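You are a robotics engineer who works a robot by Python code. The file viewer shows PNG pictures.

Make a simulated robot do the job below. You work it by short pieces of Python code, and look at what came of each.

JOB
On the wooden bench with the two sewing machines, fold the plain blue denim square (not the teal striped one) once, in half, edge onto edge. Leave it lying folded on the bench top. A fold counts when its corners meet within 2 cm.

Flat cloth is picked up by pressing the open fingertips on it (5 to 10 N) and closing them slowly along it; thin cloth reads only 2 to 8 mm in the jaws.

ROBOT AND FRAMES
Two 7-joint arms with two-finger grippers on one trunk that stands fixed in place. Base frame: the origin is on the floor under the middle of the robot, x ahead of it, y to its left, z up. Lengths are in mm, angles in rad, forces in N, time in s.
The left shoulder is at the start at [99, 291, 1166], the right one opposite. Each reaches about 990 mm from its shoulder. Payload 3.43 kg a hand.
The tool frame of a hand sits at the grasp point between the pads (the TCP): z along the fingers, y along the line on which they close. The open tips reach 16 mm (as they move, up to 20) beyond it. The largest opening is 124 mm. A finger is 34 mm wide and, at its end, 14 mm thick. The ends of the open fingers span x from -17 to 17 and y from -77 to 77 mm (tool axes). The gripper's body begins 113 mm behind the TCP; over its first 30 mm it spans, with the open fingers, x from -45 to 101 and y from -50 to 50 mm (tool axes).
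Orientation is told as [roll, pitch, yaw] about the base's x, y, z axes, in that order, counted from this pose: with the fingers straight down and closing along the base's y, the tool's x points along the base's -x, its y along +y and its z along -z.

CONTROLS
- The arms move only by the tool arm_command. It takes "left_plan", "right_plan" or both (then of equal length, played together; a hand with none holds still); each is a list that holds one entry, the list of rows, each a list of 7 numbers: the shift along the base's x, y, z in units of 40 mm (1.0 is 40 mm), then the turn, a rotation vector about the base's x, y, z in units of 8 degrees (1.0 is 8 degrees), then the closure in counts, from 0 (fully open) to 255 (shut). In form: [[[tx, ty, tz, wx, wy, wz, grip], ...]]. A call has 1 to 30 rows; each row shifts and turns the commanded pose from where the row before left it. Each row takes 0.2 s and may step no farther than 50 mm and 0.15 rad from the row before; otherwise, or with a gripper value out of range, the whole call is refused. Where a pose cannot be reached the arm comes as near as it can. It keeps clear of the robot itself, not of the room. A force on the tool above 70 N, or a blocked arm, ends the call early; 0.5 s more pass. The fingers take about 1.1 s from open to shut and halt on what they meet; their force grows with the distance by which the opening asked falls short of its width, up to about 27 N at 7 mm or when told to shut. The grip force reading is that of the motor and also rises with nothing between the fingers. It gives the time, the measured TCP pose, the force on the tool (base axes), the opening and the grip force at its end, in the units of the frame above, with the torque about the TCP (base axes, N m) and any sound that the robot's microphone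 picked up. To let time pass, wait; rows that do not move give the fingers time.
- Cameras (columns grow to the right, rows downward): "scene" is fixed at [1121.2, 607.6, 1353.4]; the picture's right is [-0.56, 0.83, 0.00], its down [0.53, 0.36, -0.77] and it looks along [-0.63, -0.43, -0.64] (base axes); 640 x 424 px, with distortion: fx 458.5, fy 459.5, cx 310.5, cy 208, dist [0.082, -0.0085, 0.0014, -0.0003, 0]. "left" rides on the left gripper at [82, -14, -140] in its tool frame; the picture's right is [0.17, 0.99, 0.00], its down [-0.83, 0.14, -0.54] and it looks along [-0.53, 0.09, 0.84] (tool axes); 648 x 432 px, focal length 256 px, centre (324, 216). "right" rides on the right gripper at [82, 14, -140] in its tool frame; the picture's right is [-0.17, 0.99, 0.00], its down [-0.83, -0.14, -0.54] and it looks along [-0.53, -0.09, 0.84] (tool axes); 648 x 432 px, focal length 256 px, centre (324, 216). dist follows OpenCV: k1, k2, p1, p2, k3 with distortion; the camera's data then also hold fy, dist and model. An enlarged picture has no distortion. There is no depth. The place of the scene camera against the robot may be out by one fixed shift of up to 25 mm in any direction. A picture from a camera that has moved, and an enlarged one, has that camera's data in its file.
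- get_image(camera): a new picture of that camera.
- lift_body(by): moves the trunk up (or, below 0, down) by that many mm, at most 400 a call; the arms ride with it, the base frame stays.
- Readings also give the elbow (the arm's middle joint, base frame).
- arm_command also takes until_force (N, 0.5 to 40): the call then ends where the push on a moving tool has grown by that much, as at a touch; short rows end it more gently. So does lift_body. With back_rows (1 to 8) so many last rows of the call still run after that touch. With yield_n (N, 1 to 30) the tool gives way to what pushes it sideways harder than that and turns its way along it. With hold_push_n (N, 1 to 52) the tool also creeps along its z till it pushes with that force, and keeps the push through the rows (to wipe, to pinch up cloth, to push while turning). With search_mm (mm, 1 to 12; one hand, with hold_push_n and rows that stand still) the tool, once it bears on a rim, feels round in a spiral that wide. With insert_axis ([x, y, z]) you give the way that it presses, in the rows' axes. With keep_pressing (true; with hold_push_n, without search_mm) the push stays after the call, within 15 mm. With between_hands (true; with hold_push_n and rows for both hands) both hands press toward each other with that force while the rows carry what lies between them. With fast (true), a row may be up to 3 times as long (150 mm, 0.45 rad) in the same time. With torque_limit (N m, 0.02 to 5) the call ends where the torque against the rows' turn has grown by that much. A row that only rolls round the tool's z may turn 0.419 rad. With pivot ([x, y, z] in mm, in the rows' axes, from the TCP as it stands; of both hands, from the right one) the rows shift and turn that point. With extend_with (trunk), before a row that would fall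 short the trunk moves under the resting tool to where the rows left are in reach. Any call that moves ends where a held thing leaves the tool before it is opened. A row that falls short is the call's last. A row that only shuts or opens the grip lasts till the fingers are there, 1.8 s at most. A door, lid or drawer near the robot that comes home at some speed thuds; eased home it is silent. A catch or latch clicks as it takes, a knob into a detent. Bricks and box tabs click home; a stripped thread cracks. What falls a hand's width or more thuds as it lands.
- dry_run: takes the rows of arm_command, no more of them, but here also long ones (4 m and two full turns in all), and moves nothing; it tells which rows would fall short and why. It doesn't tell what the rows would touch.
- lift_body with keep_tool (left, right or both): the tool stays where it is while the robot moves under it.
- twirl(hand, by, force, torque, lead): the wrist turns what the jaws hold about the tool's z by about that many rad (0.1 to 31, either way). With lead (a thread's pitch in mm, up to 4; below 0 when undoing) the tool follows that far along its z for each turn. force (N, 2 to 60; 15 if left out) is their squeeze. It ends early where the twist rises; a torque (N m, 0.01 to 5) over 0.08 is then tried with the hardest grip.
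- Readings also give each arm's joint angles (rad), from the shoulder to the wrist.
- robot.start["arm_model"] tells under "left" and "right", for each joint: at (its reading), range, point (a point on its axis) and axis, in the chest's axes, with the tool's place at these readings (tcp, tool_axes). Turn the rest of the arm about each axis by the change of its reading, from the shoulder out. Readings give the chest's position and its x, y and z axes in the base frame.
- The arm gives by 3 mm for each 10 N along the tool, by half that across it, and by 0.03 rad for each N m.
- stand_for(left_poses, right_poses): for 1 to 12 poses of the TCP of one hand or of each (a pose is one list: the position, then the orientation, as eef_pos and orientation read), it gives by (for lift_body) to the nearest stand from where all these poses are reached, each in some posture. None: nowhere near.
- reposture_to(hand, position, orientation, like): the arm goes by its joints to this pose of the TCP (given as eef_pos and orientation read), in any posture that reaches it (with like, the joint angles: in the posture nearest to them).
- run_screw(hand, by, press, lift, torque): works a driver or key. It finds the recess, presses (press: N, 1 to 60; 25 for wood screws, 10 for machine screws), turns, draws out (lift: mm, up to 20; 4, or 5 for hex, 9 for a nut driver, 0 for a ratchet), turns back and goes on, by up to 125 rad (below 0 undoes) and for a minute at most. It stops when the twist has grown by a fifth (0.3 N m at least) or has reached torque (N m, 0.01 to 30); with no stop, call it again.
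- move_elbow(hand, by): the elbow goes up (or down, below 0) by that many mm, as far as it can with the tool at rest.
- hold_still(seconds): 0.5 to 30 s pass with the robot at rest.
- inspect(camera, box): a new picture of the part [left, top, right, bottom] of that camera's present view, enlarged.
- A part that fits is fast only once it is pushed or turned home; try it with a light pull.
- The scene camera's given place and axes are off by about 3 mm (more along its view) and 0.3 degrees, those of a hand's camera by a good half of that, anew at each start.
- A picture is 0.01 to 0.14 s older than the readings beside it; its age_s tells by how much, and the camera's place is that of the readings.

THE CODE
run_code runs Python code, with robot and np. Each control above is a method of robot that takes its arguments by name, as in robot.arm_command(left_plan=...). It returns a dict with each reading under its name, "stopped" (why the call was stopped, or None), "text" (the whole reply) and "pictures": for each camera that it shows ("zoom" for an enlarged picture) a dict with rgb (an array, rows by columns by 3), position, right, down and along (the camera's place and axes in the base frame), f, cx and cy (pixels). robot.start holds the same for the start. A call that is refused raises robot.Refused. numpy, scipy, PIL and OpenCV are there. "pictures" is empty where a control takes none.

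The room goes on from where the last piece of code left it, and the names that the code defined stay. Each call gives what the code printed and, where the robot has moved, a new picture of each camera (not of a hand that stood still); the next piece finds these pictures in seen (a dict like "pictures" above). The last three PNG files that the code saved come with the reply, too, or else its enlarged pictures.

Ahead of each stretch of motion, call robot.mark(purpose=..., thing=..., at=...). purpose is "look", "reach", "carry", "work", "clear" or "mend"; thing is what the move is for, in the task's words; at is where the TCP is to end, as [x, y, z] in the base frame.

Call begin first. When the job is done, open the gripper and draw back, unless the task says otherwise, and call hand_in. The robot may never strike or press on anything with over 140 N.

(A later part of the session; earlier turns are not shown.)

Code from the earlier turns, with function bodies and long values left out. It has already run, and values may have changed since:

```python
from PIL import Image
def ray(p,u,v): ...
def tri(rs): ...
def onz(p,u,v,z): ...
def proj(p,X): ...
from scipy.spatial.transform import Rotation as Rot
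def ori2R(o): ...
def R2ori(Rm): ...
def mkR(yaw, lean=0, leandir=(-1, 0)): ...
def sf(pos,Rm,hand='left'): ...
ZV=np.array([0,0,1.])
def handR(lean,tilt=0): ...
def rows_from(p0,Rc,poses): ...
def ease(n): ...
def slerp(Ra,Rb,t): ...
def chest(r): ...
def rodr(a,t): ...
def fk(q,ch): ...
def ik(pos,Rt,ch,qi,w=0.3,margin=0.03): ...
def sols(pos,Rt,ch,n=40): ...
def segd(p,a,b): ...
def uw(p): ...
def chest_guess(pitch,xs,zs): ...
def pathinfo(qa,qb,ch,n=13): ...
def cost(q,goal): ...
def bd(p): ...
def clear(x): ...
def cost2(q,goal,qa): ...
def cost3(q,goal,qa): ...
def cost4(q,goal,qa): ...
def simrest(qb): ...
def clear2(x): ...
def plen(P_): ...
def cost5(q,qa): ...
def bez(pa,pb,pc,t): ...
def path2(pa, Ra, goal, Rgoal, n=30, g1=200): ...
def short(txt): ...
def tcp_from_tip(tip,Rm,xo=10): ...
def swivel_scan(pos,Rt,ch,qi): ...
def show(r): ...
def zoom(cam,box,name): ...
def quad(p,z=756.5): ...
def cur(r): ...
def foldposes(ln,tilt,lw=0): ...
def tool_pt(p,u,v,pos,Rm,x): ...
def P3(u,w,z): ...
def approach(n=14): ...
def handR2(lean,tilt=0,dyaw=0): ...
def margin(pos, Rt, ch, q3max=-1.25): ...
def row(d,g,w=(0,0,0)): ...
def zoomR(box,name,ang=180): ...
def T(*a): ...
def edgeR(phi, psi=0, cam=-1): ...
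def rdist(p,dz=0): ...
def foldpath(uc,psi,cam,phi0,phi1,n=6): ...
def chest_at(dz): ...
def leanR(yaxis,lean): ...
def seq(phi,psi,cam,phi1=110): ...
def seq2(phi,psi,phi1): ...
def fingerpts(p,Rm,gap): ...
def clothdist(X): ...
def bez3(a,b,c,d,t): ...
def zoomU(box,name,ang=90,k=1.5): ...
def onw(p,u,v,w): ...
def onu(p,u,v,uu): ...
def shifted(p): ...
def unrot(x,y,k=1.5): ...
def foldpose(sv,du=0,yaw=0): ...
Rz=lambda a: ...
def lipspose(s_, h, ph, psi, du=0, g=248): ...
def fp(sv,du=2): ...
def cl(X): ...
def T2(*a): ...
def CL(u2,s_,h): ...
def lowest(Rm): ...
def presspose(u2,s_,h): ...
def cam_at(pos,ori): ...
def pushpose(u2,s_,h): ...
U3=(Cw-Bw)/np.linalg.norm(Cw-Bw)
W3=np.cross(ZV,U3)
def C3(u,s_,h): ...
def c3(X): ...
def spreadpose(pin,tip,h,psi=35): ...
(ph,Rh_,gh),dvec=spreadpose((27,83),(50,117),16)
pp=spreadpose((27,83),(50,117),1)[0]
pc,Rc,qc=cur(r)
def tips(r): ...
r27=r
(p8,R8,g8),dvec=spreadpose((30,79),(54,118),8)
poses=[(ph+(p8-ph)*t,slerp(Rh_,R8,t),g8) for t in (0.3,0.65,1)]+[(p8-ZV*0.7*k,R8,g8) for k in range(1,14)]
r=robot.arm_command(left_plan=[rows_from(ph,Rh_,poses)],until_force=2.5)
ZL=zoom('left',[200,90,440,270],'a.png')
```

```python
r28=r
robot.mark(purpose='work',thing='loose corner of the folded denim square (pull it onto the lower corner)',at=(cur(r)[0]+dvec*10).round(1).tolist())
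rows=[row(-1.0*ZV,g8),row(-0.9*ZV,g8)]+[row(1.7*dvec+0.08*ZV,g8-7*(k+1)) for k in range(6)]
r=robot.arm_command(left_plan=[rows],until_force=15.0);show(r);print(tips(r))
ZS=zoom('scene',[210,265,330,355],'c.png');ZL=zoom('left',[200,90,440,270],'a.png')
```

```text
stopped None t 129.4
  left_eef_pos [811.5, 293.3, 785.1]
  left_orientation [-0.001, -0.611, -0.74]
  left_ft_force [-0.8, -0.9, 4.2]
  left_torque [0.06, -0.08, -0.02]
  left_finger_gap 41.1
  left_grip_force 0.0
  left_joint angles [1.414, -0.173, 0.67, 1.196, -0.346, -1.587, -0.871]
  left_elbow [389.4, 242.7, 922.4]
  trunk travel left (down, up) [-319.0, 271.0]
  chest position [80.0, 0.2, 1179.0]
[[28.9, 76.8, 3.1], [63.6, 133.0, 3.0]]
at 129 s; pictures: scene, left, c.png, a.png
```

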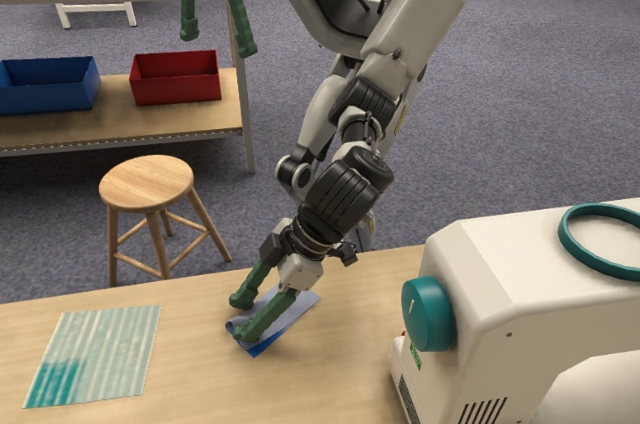

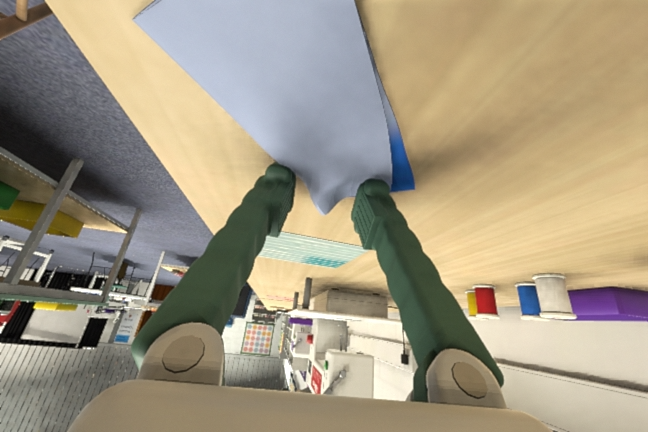

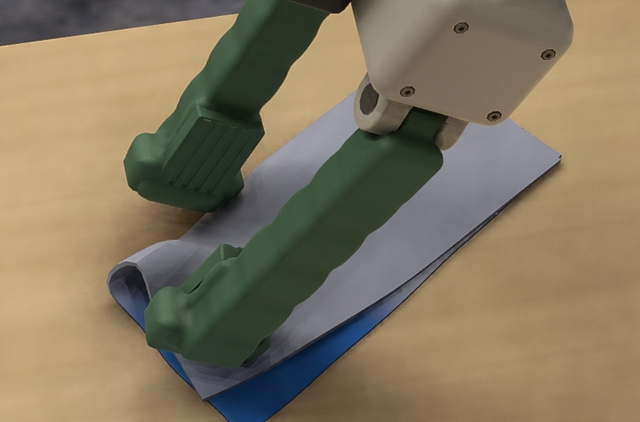

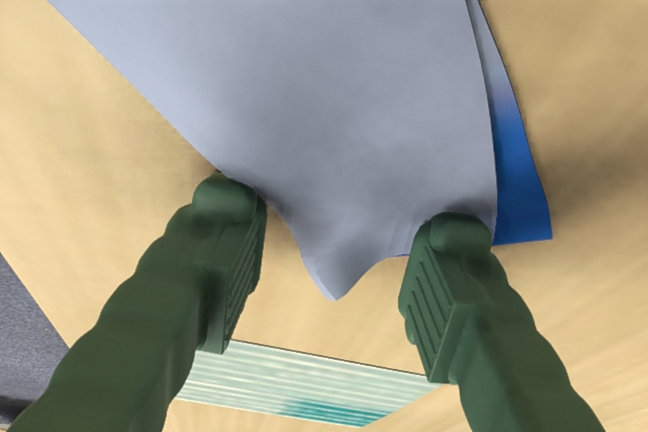

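```python
r29=r
ZS1=zoom('scene',[215,305,295,365],'c.png');S1=shifted(ZS1);ZL1=zoom('left',[255,130,435,250],'a.png');ZR=zoom('right',[450,170,550,270],'b.png')
print('B',c3(onz(shifted(ZS),561,158,757)),'C',c3(onz(ZL,552,238,757)))
print('fold line',[c3(onz(ZL,*q,760)).tolist() for q in [(50,0),(130,85),(212,167),(272,208)]])
print('top edge',[c3(onz(ZL,*q,760)).tolist() for q in [(484,70),(493,130),(497,190),(494,240)]])
print('low edge',[c3(onz(ZL,*q,757)).tolist() for q in [(505,50),(528,125),(547,200)]])
```

```text
B [-69.2 150.6   1. ] C [ 85.1 155.8   1. ]
fold line [[-34.5, 78.0, 4.0], [-11.2, 77.1, 4.0], [20.6, 77.3, 4.0], [43.1, 82.9, 4.0]]
top edge [[8.2, 150.8, 4.0], [26.9, 149.1, 4.0], [50.8, 145.7, 4.0], [76.9, 140.1, 4.0]]
low edge [[7.3, 155.0, 1.0], [31.1, 156.2, 1.0], [63.6, 156.7, 1.0]]
at 129 s; pictures: c.png, a.png, b.png
```

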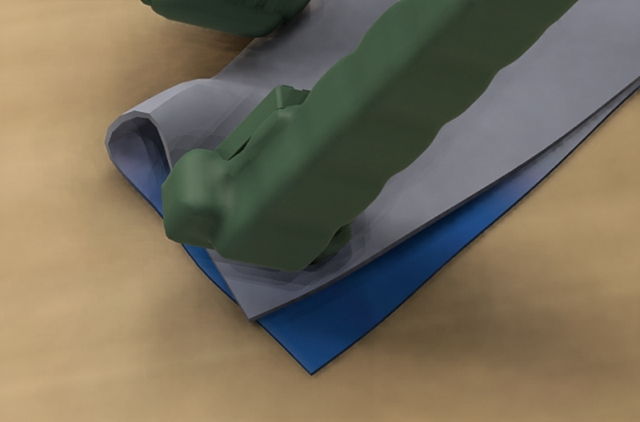

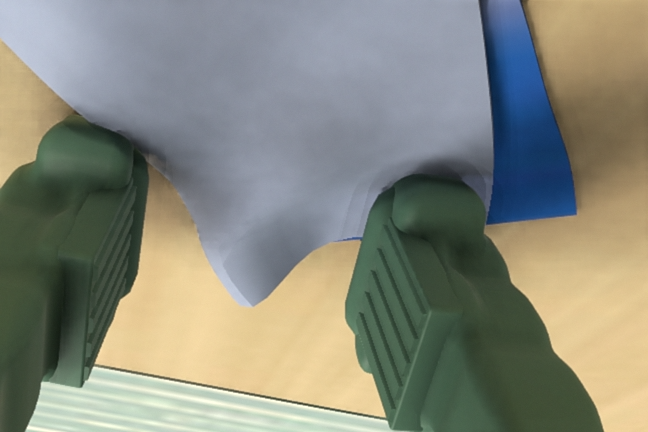

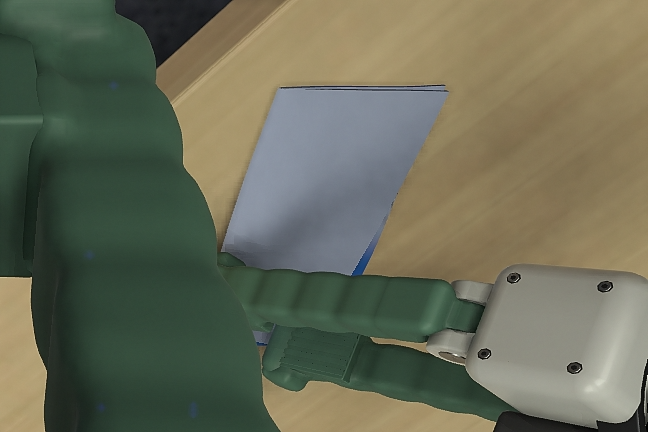

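```python
print(U3, W3)
a=zoom('scene',[210,265,330,355],'s.png')
b=zoom('left',[200,90,440,270],'l.png')
c=zoom('right',[450,170,550,270],'r.png')
```

```text
[ 0.98 -0.19  0.  ] [ 0.19  0.98 -0.  ]
at 129 s; pictures: s.png, l.png, r.png
```

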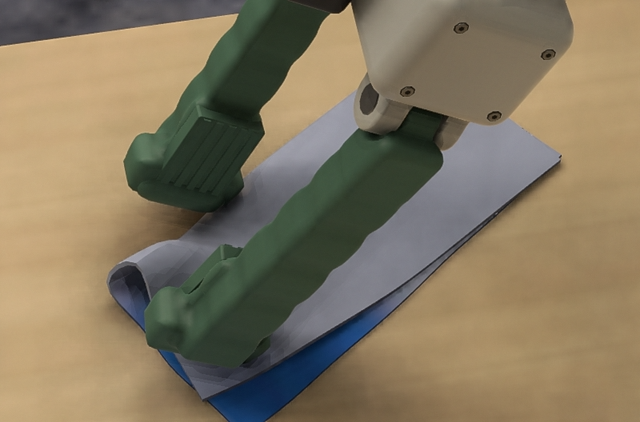

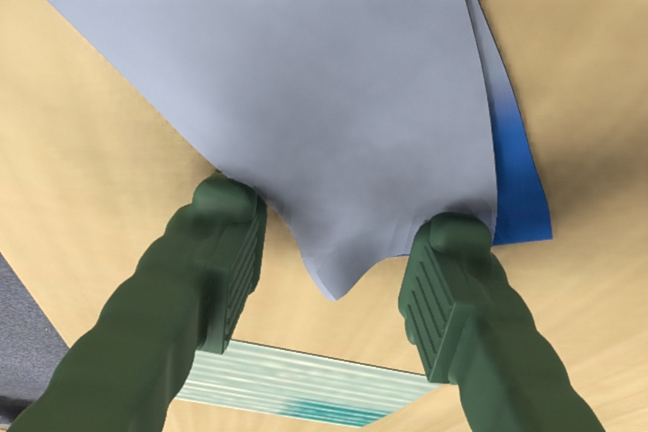

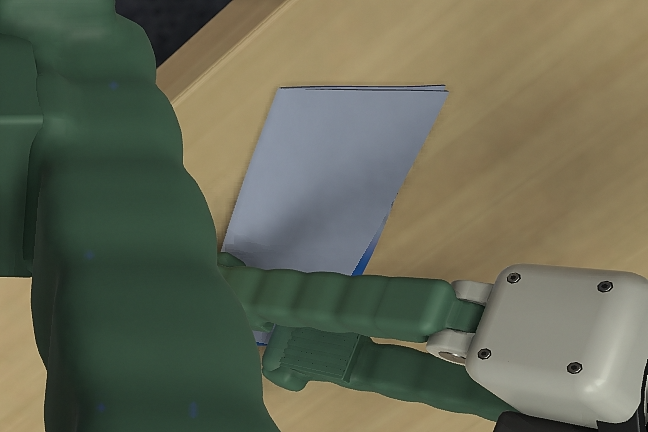

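```python
p,Rm,q=cur(r)
robot.mark(purpose='mend',thing='blue denim square: lift off to see the teal-side corner',at=list(map(float,p+[0,0,26])))
rows=[row([0,0,8],170),row([0,0,12],170),row([0,0,6],170)]
d=robot.dry_run(left_plan=[rows]);print(d['text'][:300])
r30=r=robot.arm_command(left_plan=[rows]);show(r)
a=zoom('scene',[210,265,330,355],'s.png')
b=zoom('left',[200,90,440,270],'l.png')
c=zoom('right',[450,170,550,270],'r.png')
```

```text
every row is in reach
stopped None t 130.2
  left_eef_pos [812.8, 293.2, 807.3]
  left_orientation [-0.004, -0.609, -0.737]
  left_ft_force [-0.1, -0.4, -1.2]
  left_torque [-0.03, 0.0, 0.02]
  left_finger_gap 41.1
  left_grip_force 0.1
  left_joint angles [1.44, -0.182, 0.667, 1.227, -0.342, -1.637, -0.859]
  left_elbow [398.3, 240.2, 931.5]
  trunk travel left (down, up) [-319.0, 271.0]
  chest position [80.8, 0.6, 1178.9]
at 130 s; pictures: scene, left, s.png, l.png, r.png
```

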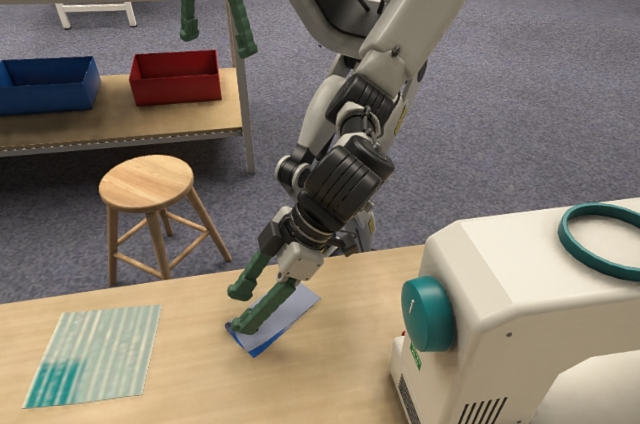

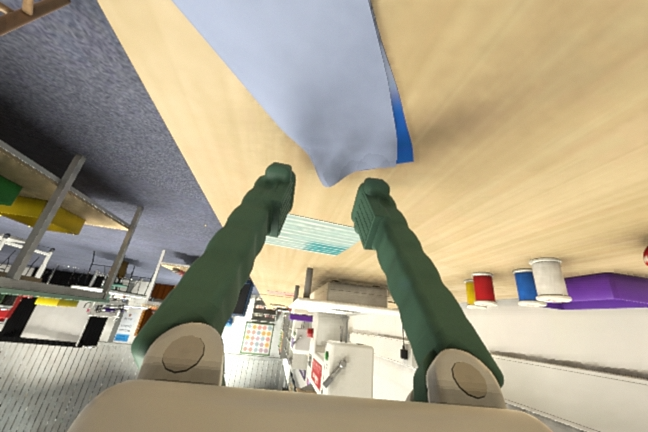

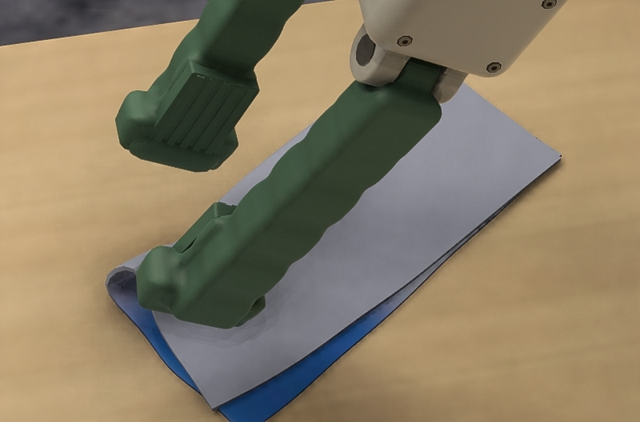

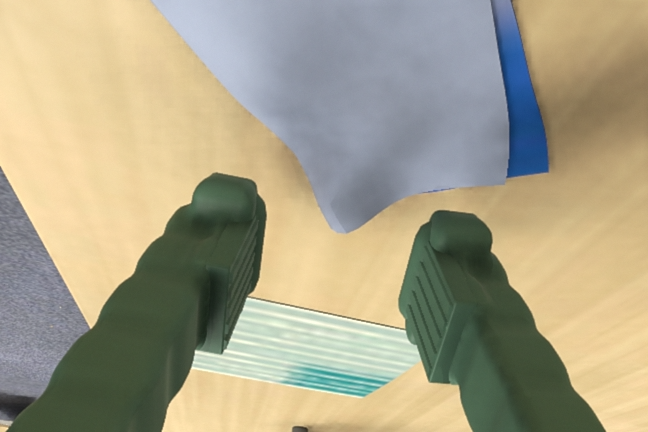

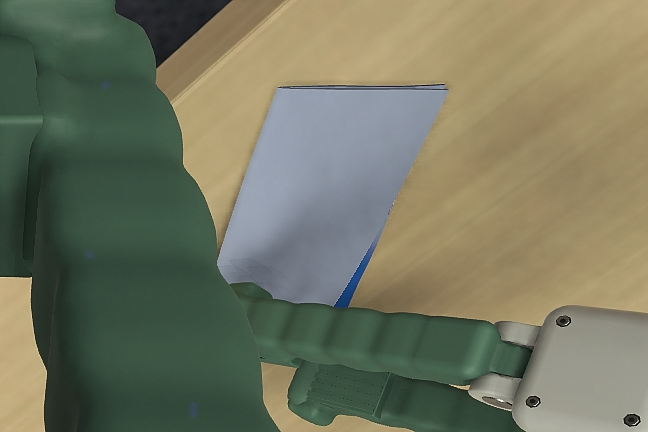

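```python
a=zoom('scene',[212,305,292,365],'s.png')
b=zoom('left',[290,110,430,200],'l.png')
c=zoom('scene',[270,270,340,320],'s2.png')
print(a['rgb'].shape,b['rgb'].shape,c['rgb'].shape)
```

```text
(422, 640, 3) (432, 648, 3) (422, 640, 3)
at 130 s; pictures: s.png, l.png, s2.png
```

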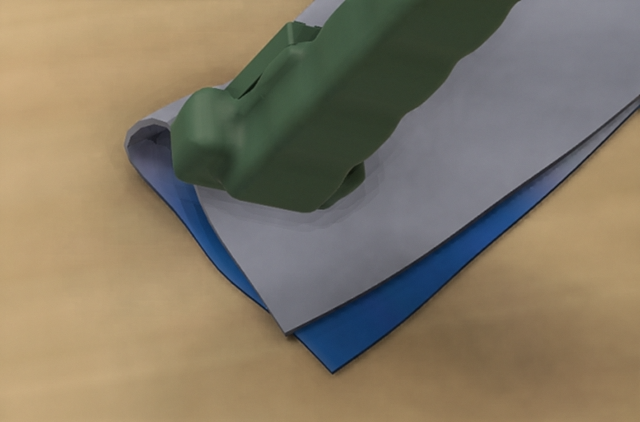

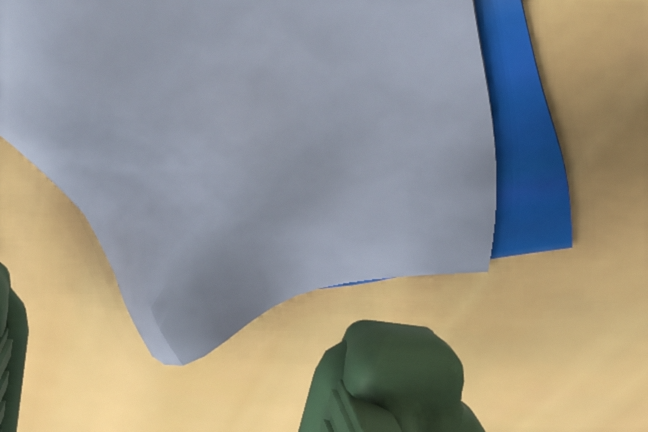

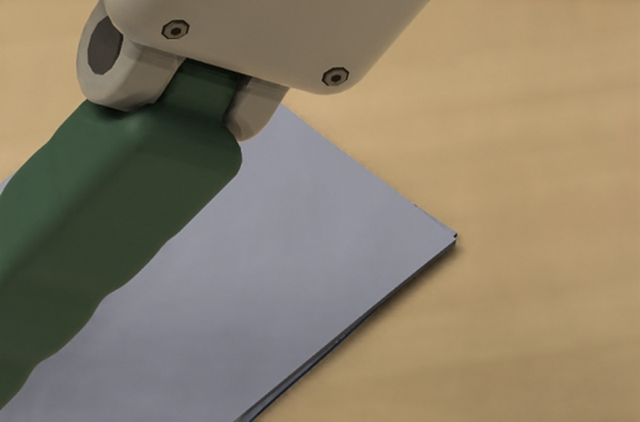

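```python
sa=shifted(a)
for nm,(ps,pl) in {'D':((287,333),(489,271)),'C':((333,373),(572,246)),'looptop':((150,122),(183,364))}.items():
    X,e=tri([ray(sa,*ps),ray(b,*pl)]);print(nm,c3(X),np.round(e,1), 'onz scene',c3(onz(sa,*ps,758)),'left',c3(onz(b,*pl,758)))
print('B',c3(onz(shifted(c),457,236,759)))
for pt in [(0,137),(80,208),(120,290),(155,358),(183,364),(320,288),(495,170),(473,0),(524,0),(562,160)]:
    print(pt,c3(onz(b,*pt,759)))
for pt in [(126,145),(135,168),(180,215),(220,272),(268,311),(200,200),(230,260)]:
    print('s',pt,c3(onz(sa,*pt,757)))
```

```text
D [ 79.4 144.9   5.7] [0.3 0.3] onz scene [ 78.1 143.2   2. ] left [ 85.2 143.7   2. ]
C [ 78.1 157.8   4.2] [0.4 0.4] onz scene [ 77.4 157.    2. ] left [ 81.6 157.2   2. ]
looptop [73.  94.4 20.3] [0.8 0.8] onz scene [66.2 81.3  2. ] left [101.7  81.4   2. ]
B [-68.8 151.3   3. ]
(0, 137) [30.3 81.6  3. ]
(80, 208) [49.2 85.4  3. ]
(120, 290) [72.7 81.3  3. ]
(155, 358) [96.5 77.6  3. ]
(183, 364) [100.1  82.1   3. ]
(320, 288) [ 81.3 115.8   3. ]
(495, 170) [ 58.4 149.    3. ]
(473, 0) [ 25.9 151.6   3. ]
(524, 0) [ 27.8 157.4   3. ]
(562, 160) [ 58.9 158.2   3. ]
s (126, 145) [73.1 81.7  1. ]
s (135, 168) [75.4 87.9  1. ]
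s (180, 215) [ 75.8 104.2   1. ]
s (220, 272) [ 78.5 121.3   1. ]
s (268, 311) [ 77.3 135.8   1. ]
s (200, 200) [ 70.5 104.3   1. ]
s (230, 260) [ 75.2 120.5   1. ]
at 130 s; pictures: none, as the robot has not moved
```

```python
p,Rm,q=cur(r)
print(robot.start['arm_model']['left'] if False else [ (j['range']) for j in robot.start['arm_model']['left']['joints']] if 'joints' in robot.start['arm_model']['left'] else robot.start['arm_model']['left'].keys())
for psi in (8,15,25,35):
    (ph,Rh,gh),dv=spreadpose((66,87),(64.5,127),27,psi)
    (pd,Rd,gd),dv=spreadpose((66,94),(64.5,134),1,psi)
    n=7;poses=[]
    for t in ease(n):
        poses.append((p+(ph-p)*t+np.array([0,0,7*np.sin(np.pi*t)]),slerp(Rm,Rh,t),170+(gh-170)*min(1,t*1.3)))
    poses+= [(ph+(pd-ph)*t,Rh,gh) for t in (0.25,0.5,0.75,1)]
    rows=rows_from(p,Rm,poses)
    print(psi,ph.round(1),pd.round(1),gh,np.abs(np.array(rows)[:,3:6]).max().round(2))
    try: print(robot.dry_run(left_plan=[rows])['text'][:400])
    except Exception as e: print(e)
```

```text
dict_keys(['at', 'range', 'point', 'axis', 'slides', 'tcp', 'tool_axes'])
8 [842.1 289.4 805.7] [843.4 296.3 779.7] 224 0.76
every row is in reach
15 [839.1 289.9 807.2] [840.4 296.8 781.2] 224 0.76
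every row is in reach
25 [834.7 290.5 808.8] [836.  297.4 782.8] 224 0.77
every row is in reach
35 [830.2 291.2 809.5] [831.5 298.1 783.5] 224 0.77
every row is in reach
at 130 s; pictures: scene
```

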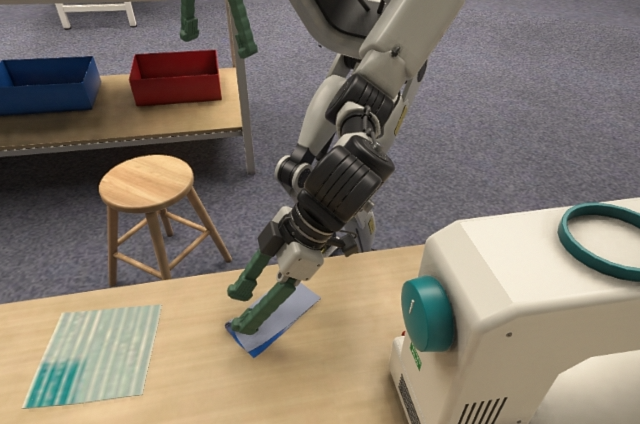

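```python
print(robot.start['arm_model']['left']['range'])
psi=15
(ph,Rh,gh),dv=spreadpose((66,87),(64.5,127),27,psi)
n=8;poses=[]
for t in ease(n):
    poses.append((p+(ph-p)*t+np.array([0,0,7*np.sin(np.pi*t)]),slerp(Rm,Rh,t),round(170+(gh-170)*min(1,t*1.3))))
rows=rows_from(p,Rm,poses)
robot.mark(purpose='mend',thing='blue denim square: loop at the teal-side end of the crease',at=list(map(float,ph)))
r31=r=robot.arm_command(left_plan=[rows]);show(r);print(tips(r))
a=zoom('scene',[205,290,310,365],'s.png')
b=zoom('left',[220,100,430,240],'l.png')
c=zoom('right',[450,190,550,290],'r.png')
```

```text
[[-1.15192, 2.96706], [-0.40143, 2.56563], [-2.56563, 2.56563], [0.03491, 2.51327], [-1.46608, 1.46608], [-2.00713, 2.00713], [-3.00197, 3.00197]]
stopped None t 132.5
  left_eef_pos [838.6, 290.2, 808.5]
  left_orientation [-0.001, -0.264, -0.149]
  left_ft_force [0.2, -0.8, 0.0]
  left_torque [-0.05, -0.01, 0.03]
  left_finger_gap 14.7
  left_grip_force 0.1
  left_joint angles [1.546, -0.014, 0.042, 0.942, 0.065, -1.62, -0.23]
  left_elbow [425.8, 286.7, 966.0]
  trunk travel left (down, up) [-319.0, 271.0]
  chest position [80.7, 0.6, 1179.0]
[[65.5, 87.4, 27.6], [64.0, 127.0, 27.6]]
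at 132 s; pictures: scene, left, s.png, l.png, r.png
```

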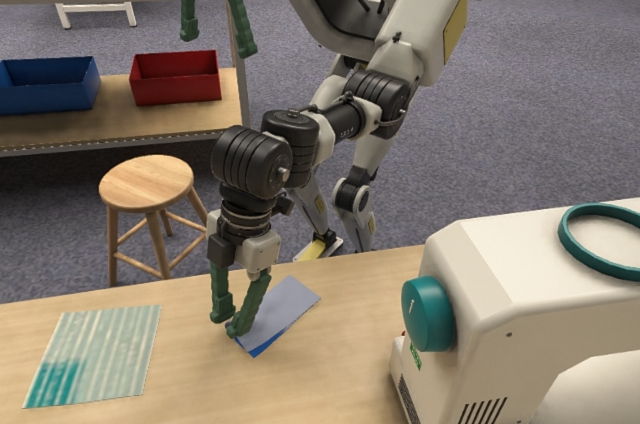

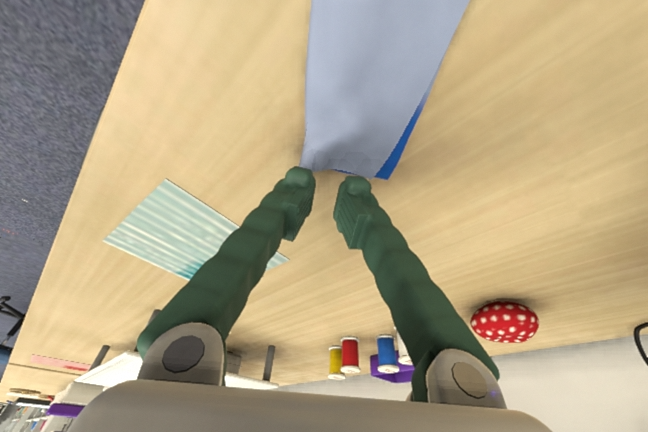

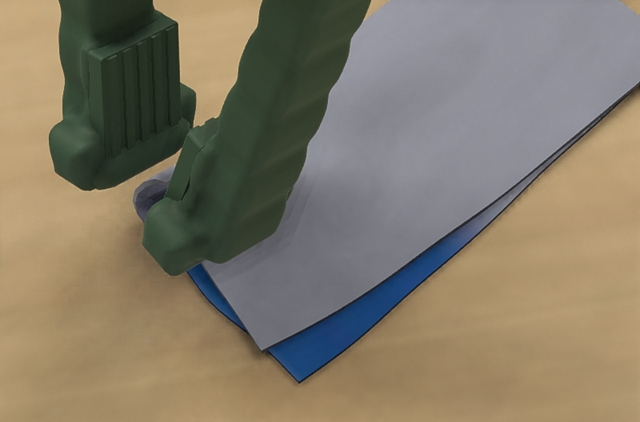

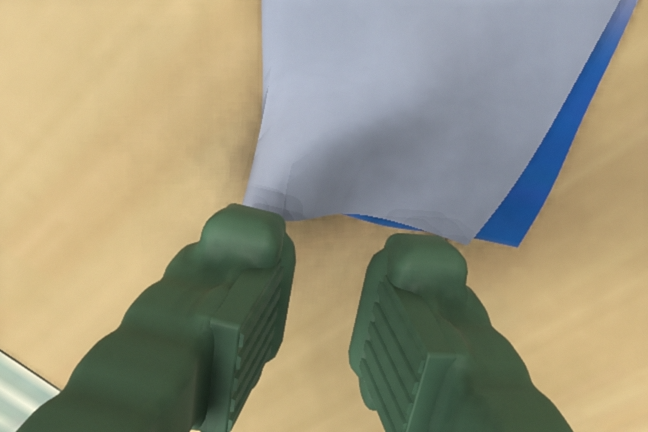

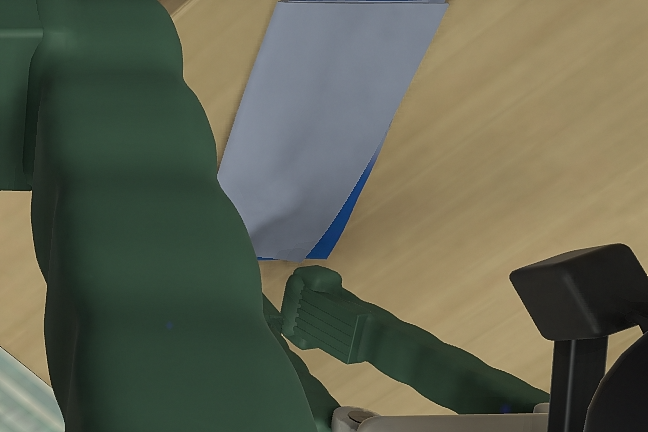

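```python
p,Rm,q=cur(r)
dv=(C3(64,127,0)-C3(65.5,87.4,0));dv/=np.linalg.norm(dv)
Z=np.array([0,0,1.])
steps=[(-1,0.5,-5),(-1,2,-5),(-0.5,2.5,-4.5),(0,2,-4),(0,1,-3),(0,0,-2),(0,0,-1.5),(0,0,-1.2),(0,0,-1.0),(0,0,-1.0),(0,0,-1.0)]
rows=[row(U3*a_+dv*b_+Z*c_,224) for a_,b_,c_ in steps]
tot=sum(U3*a_+dv*b_+Z*c_ for a_,b_,c_ in steps)
robot.mark(purpose='mend',thing='blue denim square: lay the loop in the crease flat',at=list(map(float,p+tot+[0,0,3])))
r32=r=robot.arm_command(left_plan=[rows],until_force=2.5);show(r);print(tips(r))
a=zoom('scene',[205,290,310,365],'s.png')
b=zoom('left',[220,100,430,240],'l.png')
c=zoom('right',[450,190,550,290],'r.png')
```

```text
stopped stopped in row 11 (left hand): the force on the tool changed by as much as was asked; the commanded pose now lies on the row's line, as far along as the tool got t 135.4
  left_eef_pos [838.2, 298.9, 781.8]
  left_orientation [0.0, -0.266, -0.149]
  left_ft_force [-0.7, -1.3, 0.0]
  left_torque [0.0, -0.02, 0.0]
  left_finger_gap 14.7
  left_grip_force 0.0
  left_joint angles [1.522, -0.005, 0.056, 0.915, 0.056, -1.567, -0.239]
  left_elbow [423.3, 291.8, 960.5]
  trunk travel left (down, up) [-319.0, 271.0]
  chest position [80.5, 0.5, 1179.0]
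[[63.5, 95.9, 0.9], [62.0, 135.5, 0.9]]
at 135 s; pictures: scene, left, s.png, l.png, r.png
```

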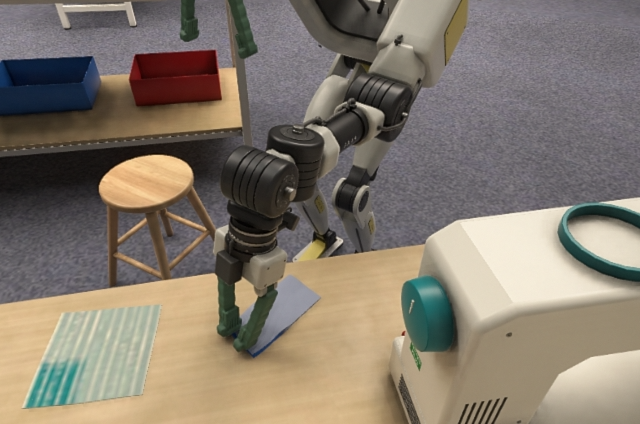

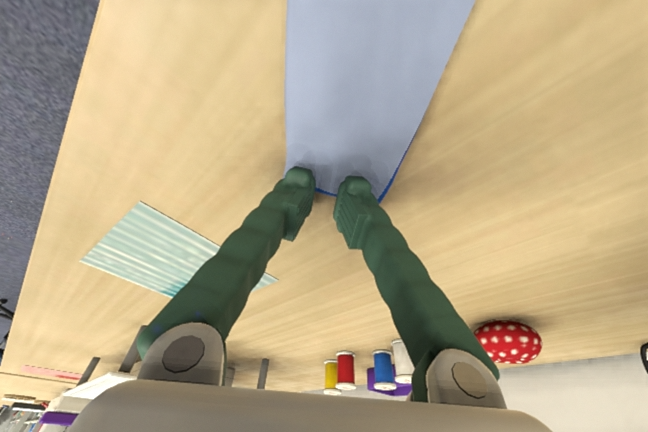

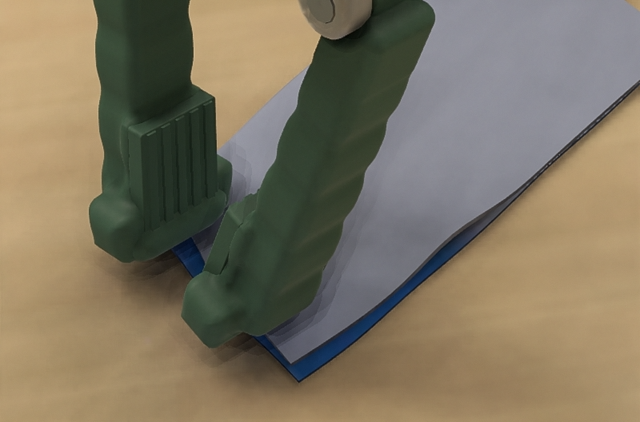

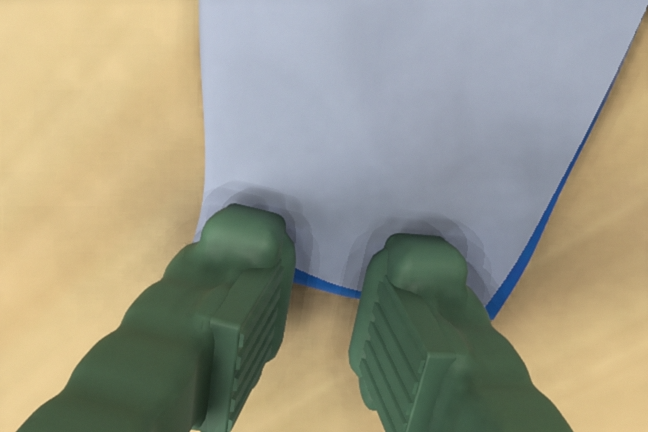

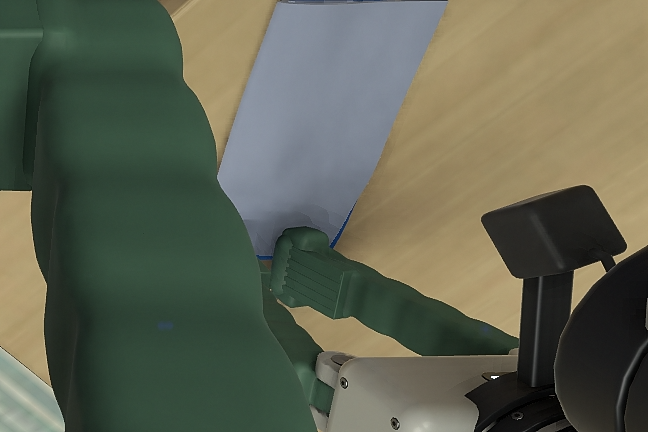

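```python
sa=shifted(a)
print('D',c3(onz(sa,291,363,759)),'C',c3(onz(sa,299,380,757.5)))
p,Rm,q=cur(r)
end=p+np.array([-75,-15,150.])
pts=[p+[0,0,3],p+[0,0,9],p+[0,0,20],p+[-3,-0.5,38],p+[-12,-2,62],p+[-27,-5,88],p+[-45,-9,113],p+[-61,-12,133],p+[-71,-14,145],end]
gs=[224,224,224,190,145,100,55,10,0,0]
rows=rows_from(p,Rm,[(x,Rm,g) for x,g in zip(pts,gs)])
d=robot.dry_run(left_plan=[rows]);print(d['text'][:300])
if 'every row is in reach' in d['text']:
    robot.mark(purpose='clear',thing='folded blue denim square',at=list(map(float,end)))
    r33=r=robot.arm_command(left_plan=[rows]);show(r)
    a=zoom('scene',[210,265,335,365],'s.png')
    b=zoom('left',[230,0,440,170],'l.png')
    c=zoom('right',[450,170,550,270],'r.png')
```

```text
D [ 75.6 151.6   3. ] C [ 76.8 156.    1.5]
left hand would fall short: row 8, 9, 10 (row 8: the arm would meet the robot's body; short by 26.0 mm and 0.0 rad; another posture of the arm reaches the last pose; with extend_with the robot looks for a place from which the rows are in reach)
at 135 s; pictures: scene
```

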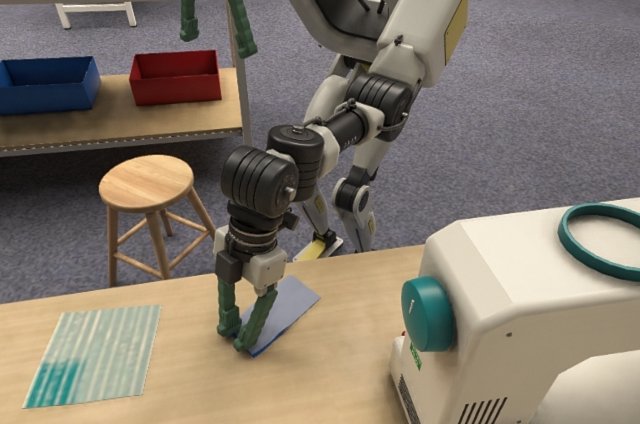

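```python
p,Rm,q=cur(r)
Rend=Rot.from_rotvec(W3*np.radians(-22)).as_matrix()@Rm
print('tool z end',Rend[:,2].round(2),'now',Rm[:,2].round(2))
ts=[0,0,0,0.06,0.22,0.43,0.66,0.85,0.96,1]
rows=rows_from(p,Rm,[(x,slerp(Rm,Rend,t),g) for x,g,t in zip(pts,gs,ts)])
d=robot.dry_run(left_plan=[rows]);print(d['text'][:300])
if 'every row is in reach' in d['text']:
    robot.mark(purpose='clear',thing='folded blue denim square',at=list(map(float,end)))
    r33=r=robot.arm_command(left_plan=[rows]);show(r)
    a=zoom('scene',[210,265,335,365],'s.png')
    b=zoom('left',[200,0,440,170],'l.png')
    c=zoom('right',[450,170,550,270],'r.png')
```

```text
tool z end [ 0.6 -0.1 -0.8] now [ 0.26 -0.04 -0.96]
every row is in reach
stopped None t 137.8
  left_eef_pos [762.9, 282.8, 930.5]
  left_orientation [-0.014, -0.644, -0.139]
  left_ft_force [-0.3, 0.1, 0.5]
  left_torque [-0.01, -0.01, -0.01]
  left_finger_gap 124.0
  left_grip_force 0.1
  left_joint angles [1.267, -0.084, 0.106, 1.765, 0.058, -1.787, -0.274]
  left_elbow [358.4, 262.2, 884.7]
  trunk travel left (down, up) [-319.0, 271.0]
  chest position [80.6, 0.5, 1179.0]
at 138 s; pictures: scene, left, s.png, l.png, r.png
```

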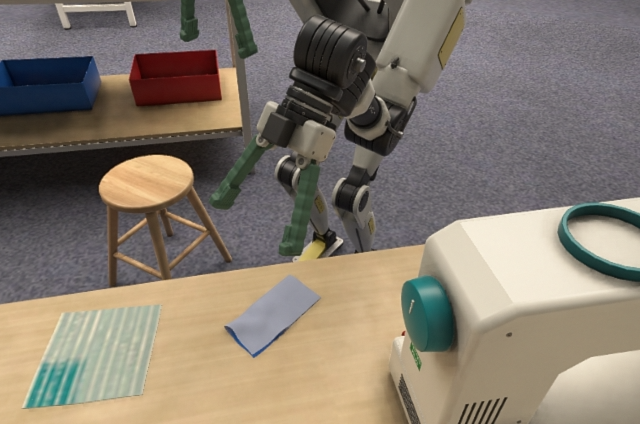

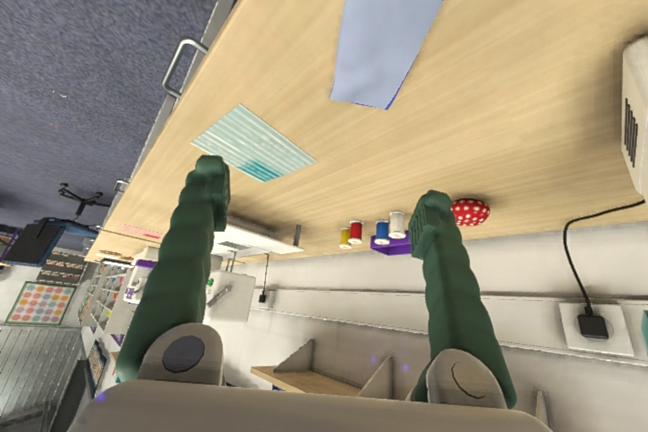

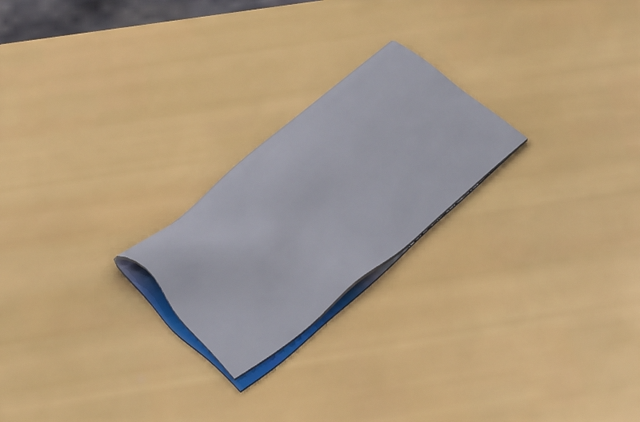

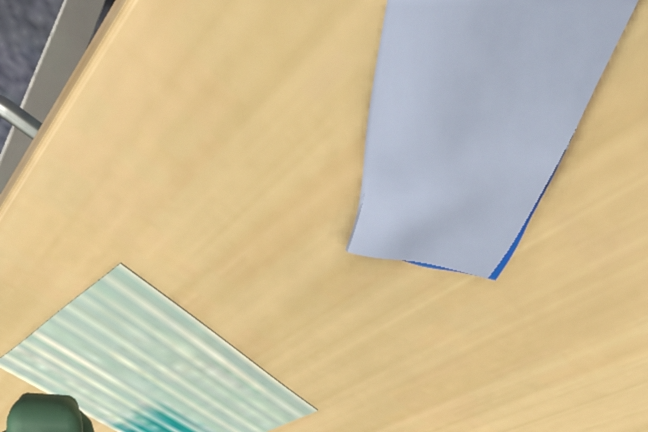

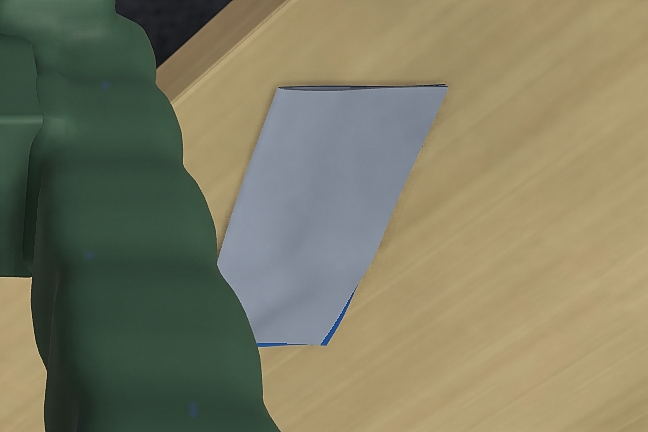

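```python
a0=a
rr=robot.hold_still(seconds=2)
a=zoom('scene',[210,265,335,365],'s.png')
print('change in zoom',np.abs(a['rgb'].astype(float)-a0['rgb']).mean().round(2))
sa=shifted(a)
Dp=onz(sa,233,378,759.5);Cp=onz(sa,241,391,757.5);Bt=onz(sa,527,139,759.5);Bl=onz(sa,527,143,757.5)
F1=onz(sa,393,41,760);F2=onz(sa,115,260,762)
print('teal-side gap',np.linalg.norm(Dp-Cp).round(1),'machine-side gap',np.linalg.norm(Bt-Bl).round(1))
print('open edge',np.linalg.norm(Cp-Bl).round(1),'crease',np.linalg.norm(F1-F2).round(1),'widths',np.linalg.norm(F1-Bl).round(1),np.linalg.norm(F2-Cp).round(1))
print('uw',[np.round(uw(x),0) for x in (Cp,Bl,F1,F2)])
X,e=tri([ray(sa,125,256),ray(b,356,254)]);print('crease height at teal end',c3(X),e)
now=robot.get_image(camera='scene')['pictures']['scene']['rgb']
Image.fromarray(np.vstack([robot.start['pictures']['scene']['rgb'],now])).save('cmp.png')
```

```text
change in zoom 1.59
teal-side gap 5.1 machine-side gap 2.0
open edge 145.6 crease 143.0 widths 72.4 70.5
uw [array([378., 835., 758.]), array([259., 751., 758.]), array([301., 691., 760.]), array([416., 776., 762.])]
crease height at teal end [74.4 90.4 10.8] [0.23513166421001472, 0.2351316642100899]
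at 140 s; pictures: scene, s.png, cmp.png
```

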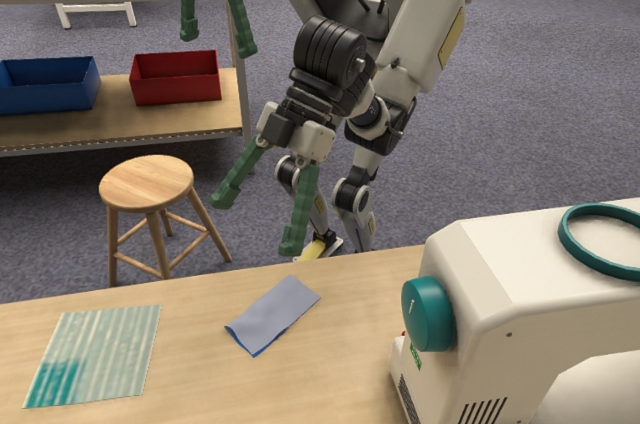

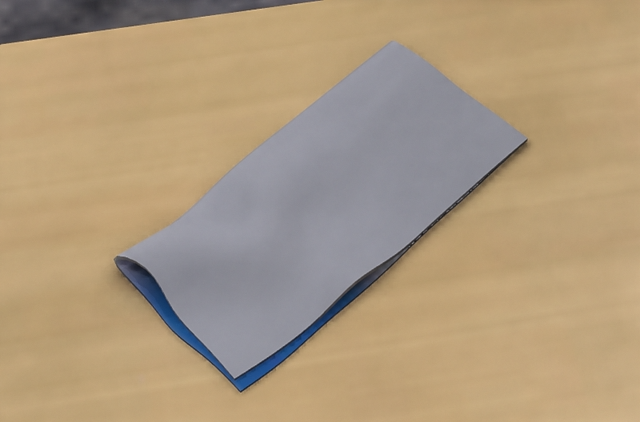

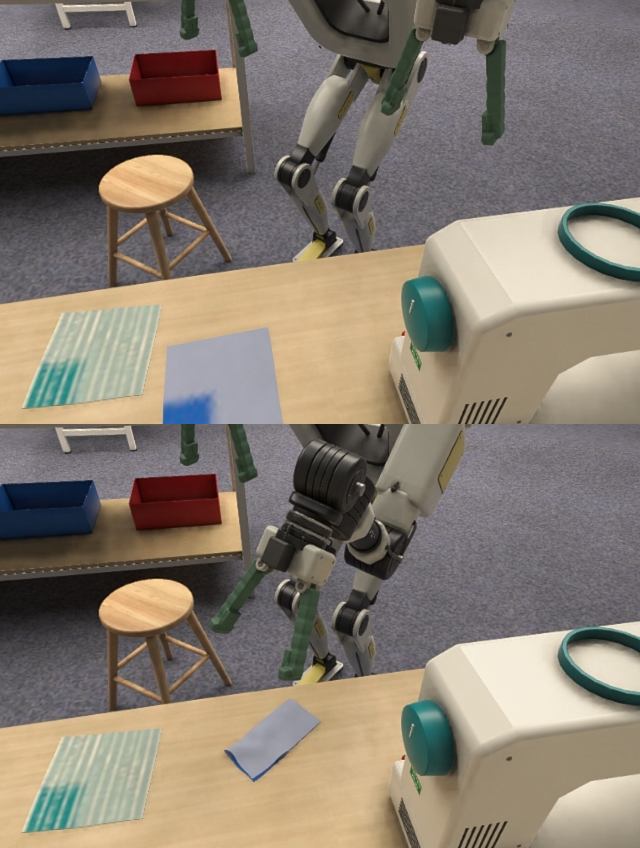

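```python
s0=shifted(robot.start['pictures']['scene'])
A0=onz(s0,167,346,757);B0=onz(s0,268,328,757)
e0=(A0-B0)/np.linalg.norm(A0-B0);n0=np.cross([0,0,1],e0)
c0=(A0+B0)/2+n0*75;c1=(Cp+Bl+F1+F2)/4
e1=(Cp-Bl)/np.linalg.norm(Cp-Bl)
print(np.linalg.norm(A0-B0).round(),np.round(uw(c0)),np.round(uw(c1)),np.linalg.norm((c1-c0)[:2]).round(),np.degrees(np.arccos(e0@e1)).round())
```

```text
149.0 [426. 863. 757.] [338. 763. 759.] 133.0 36.0
at 140 s; pictures: none, as the robot has not moved
```

Request:
hand_in()

```text
Handed in.
```

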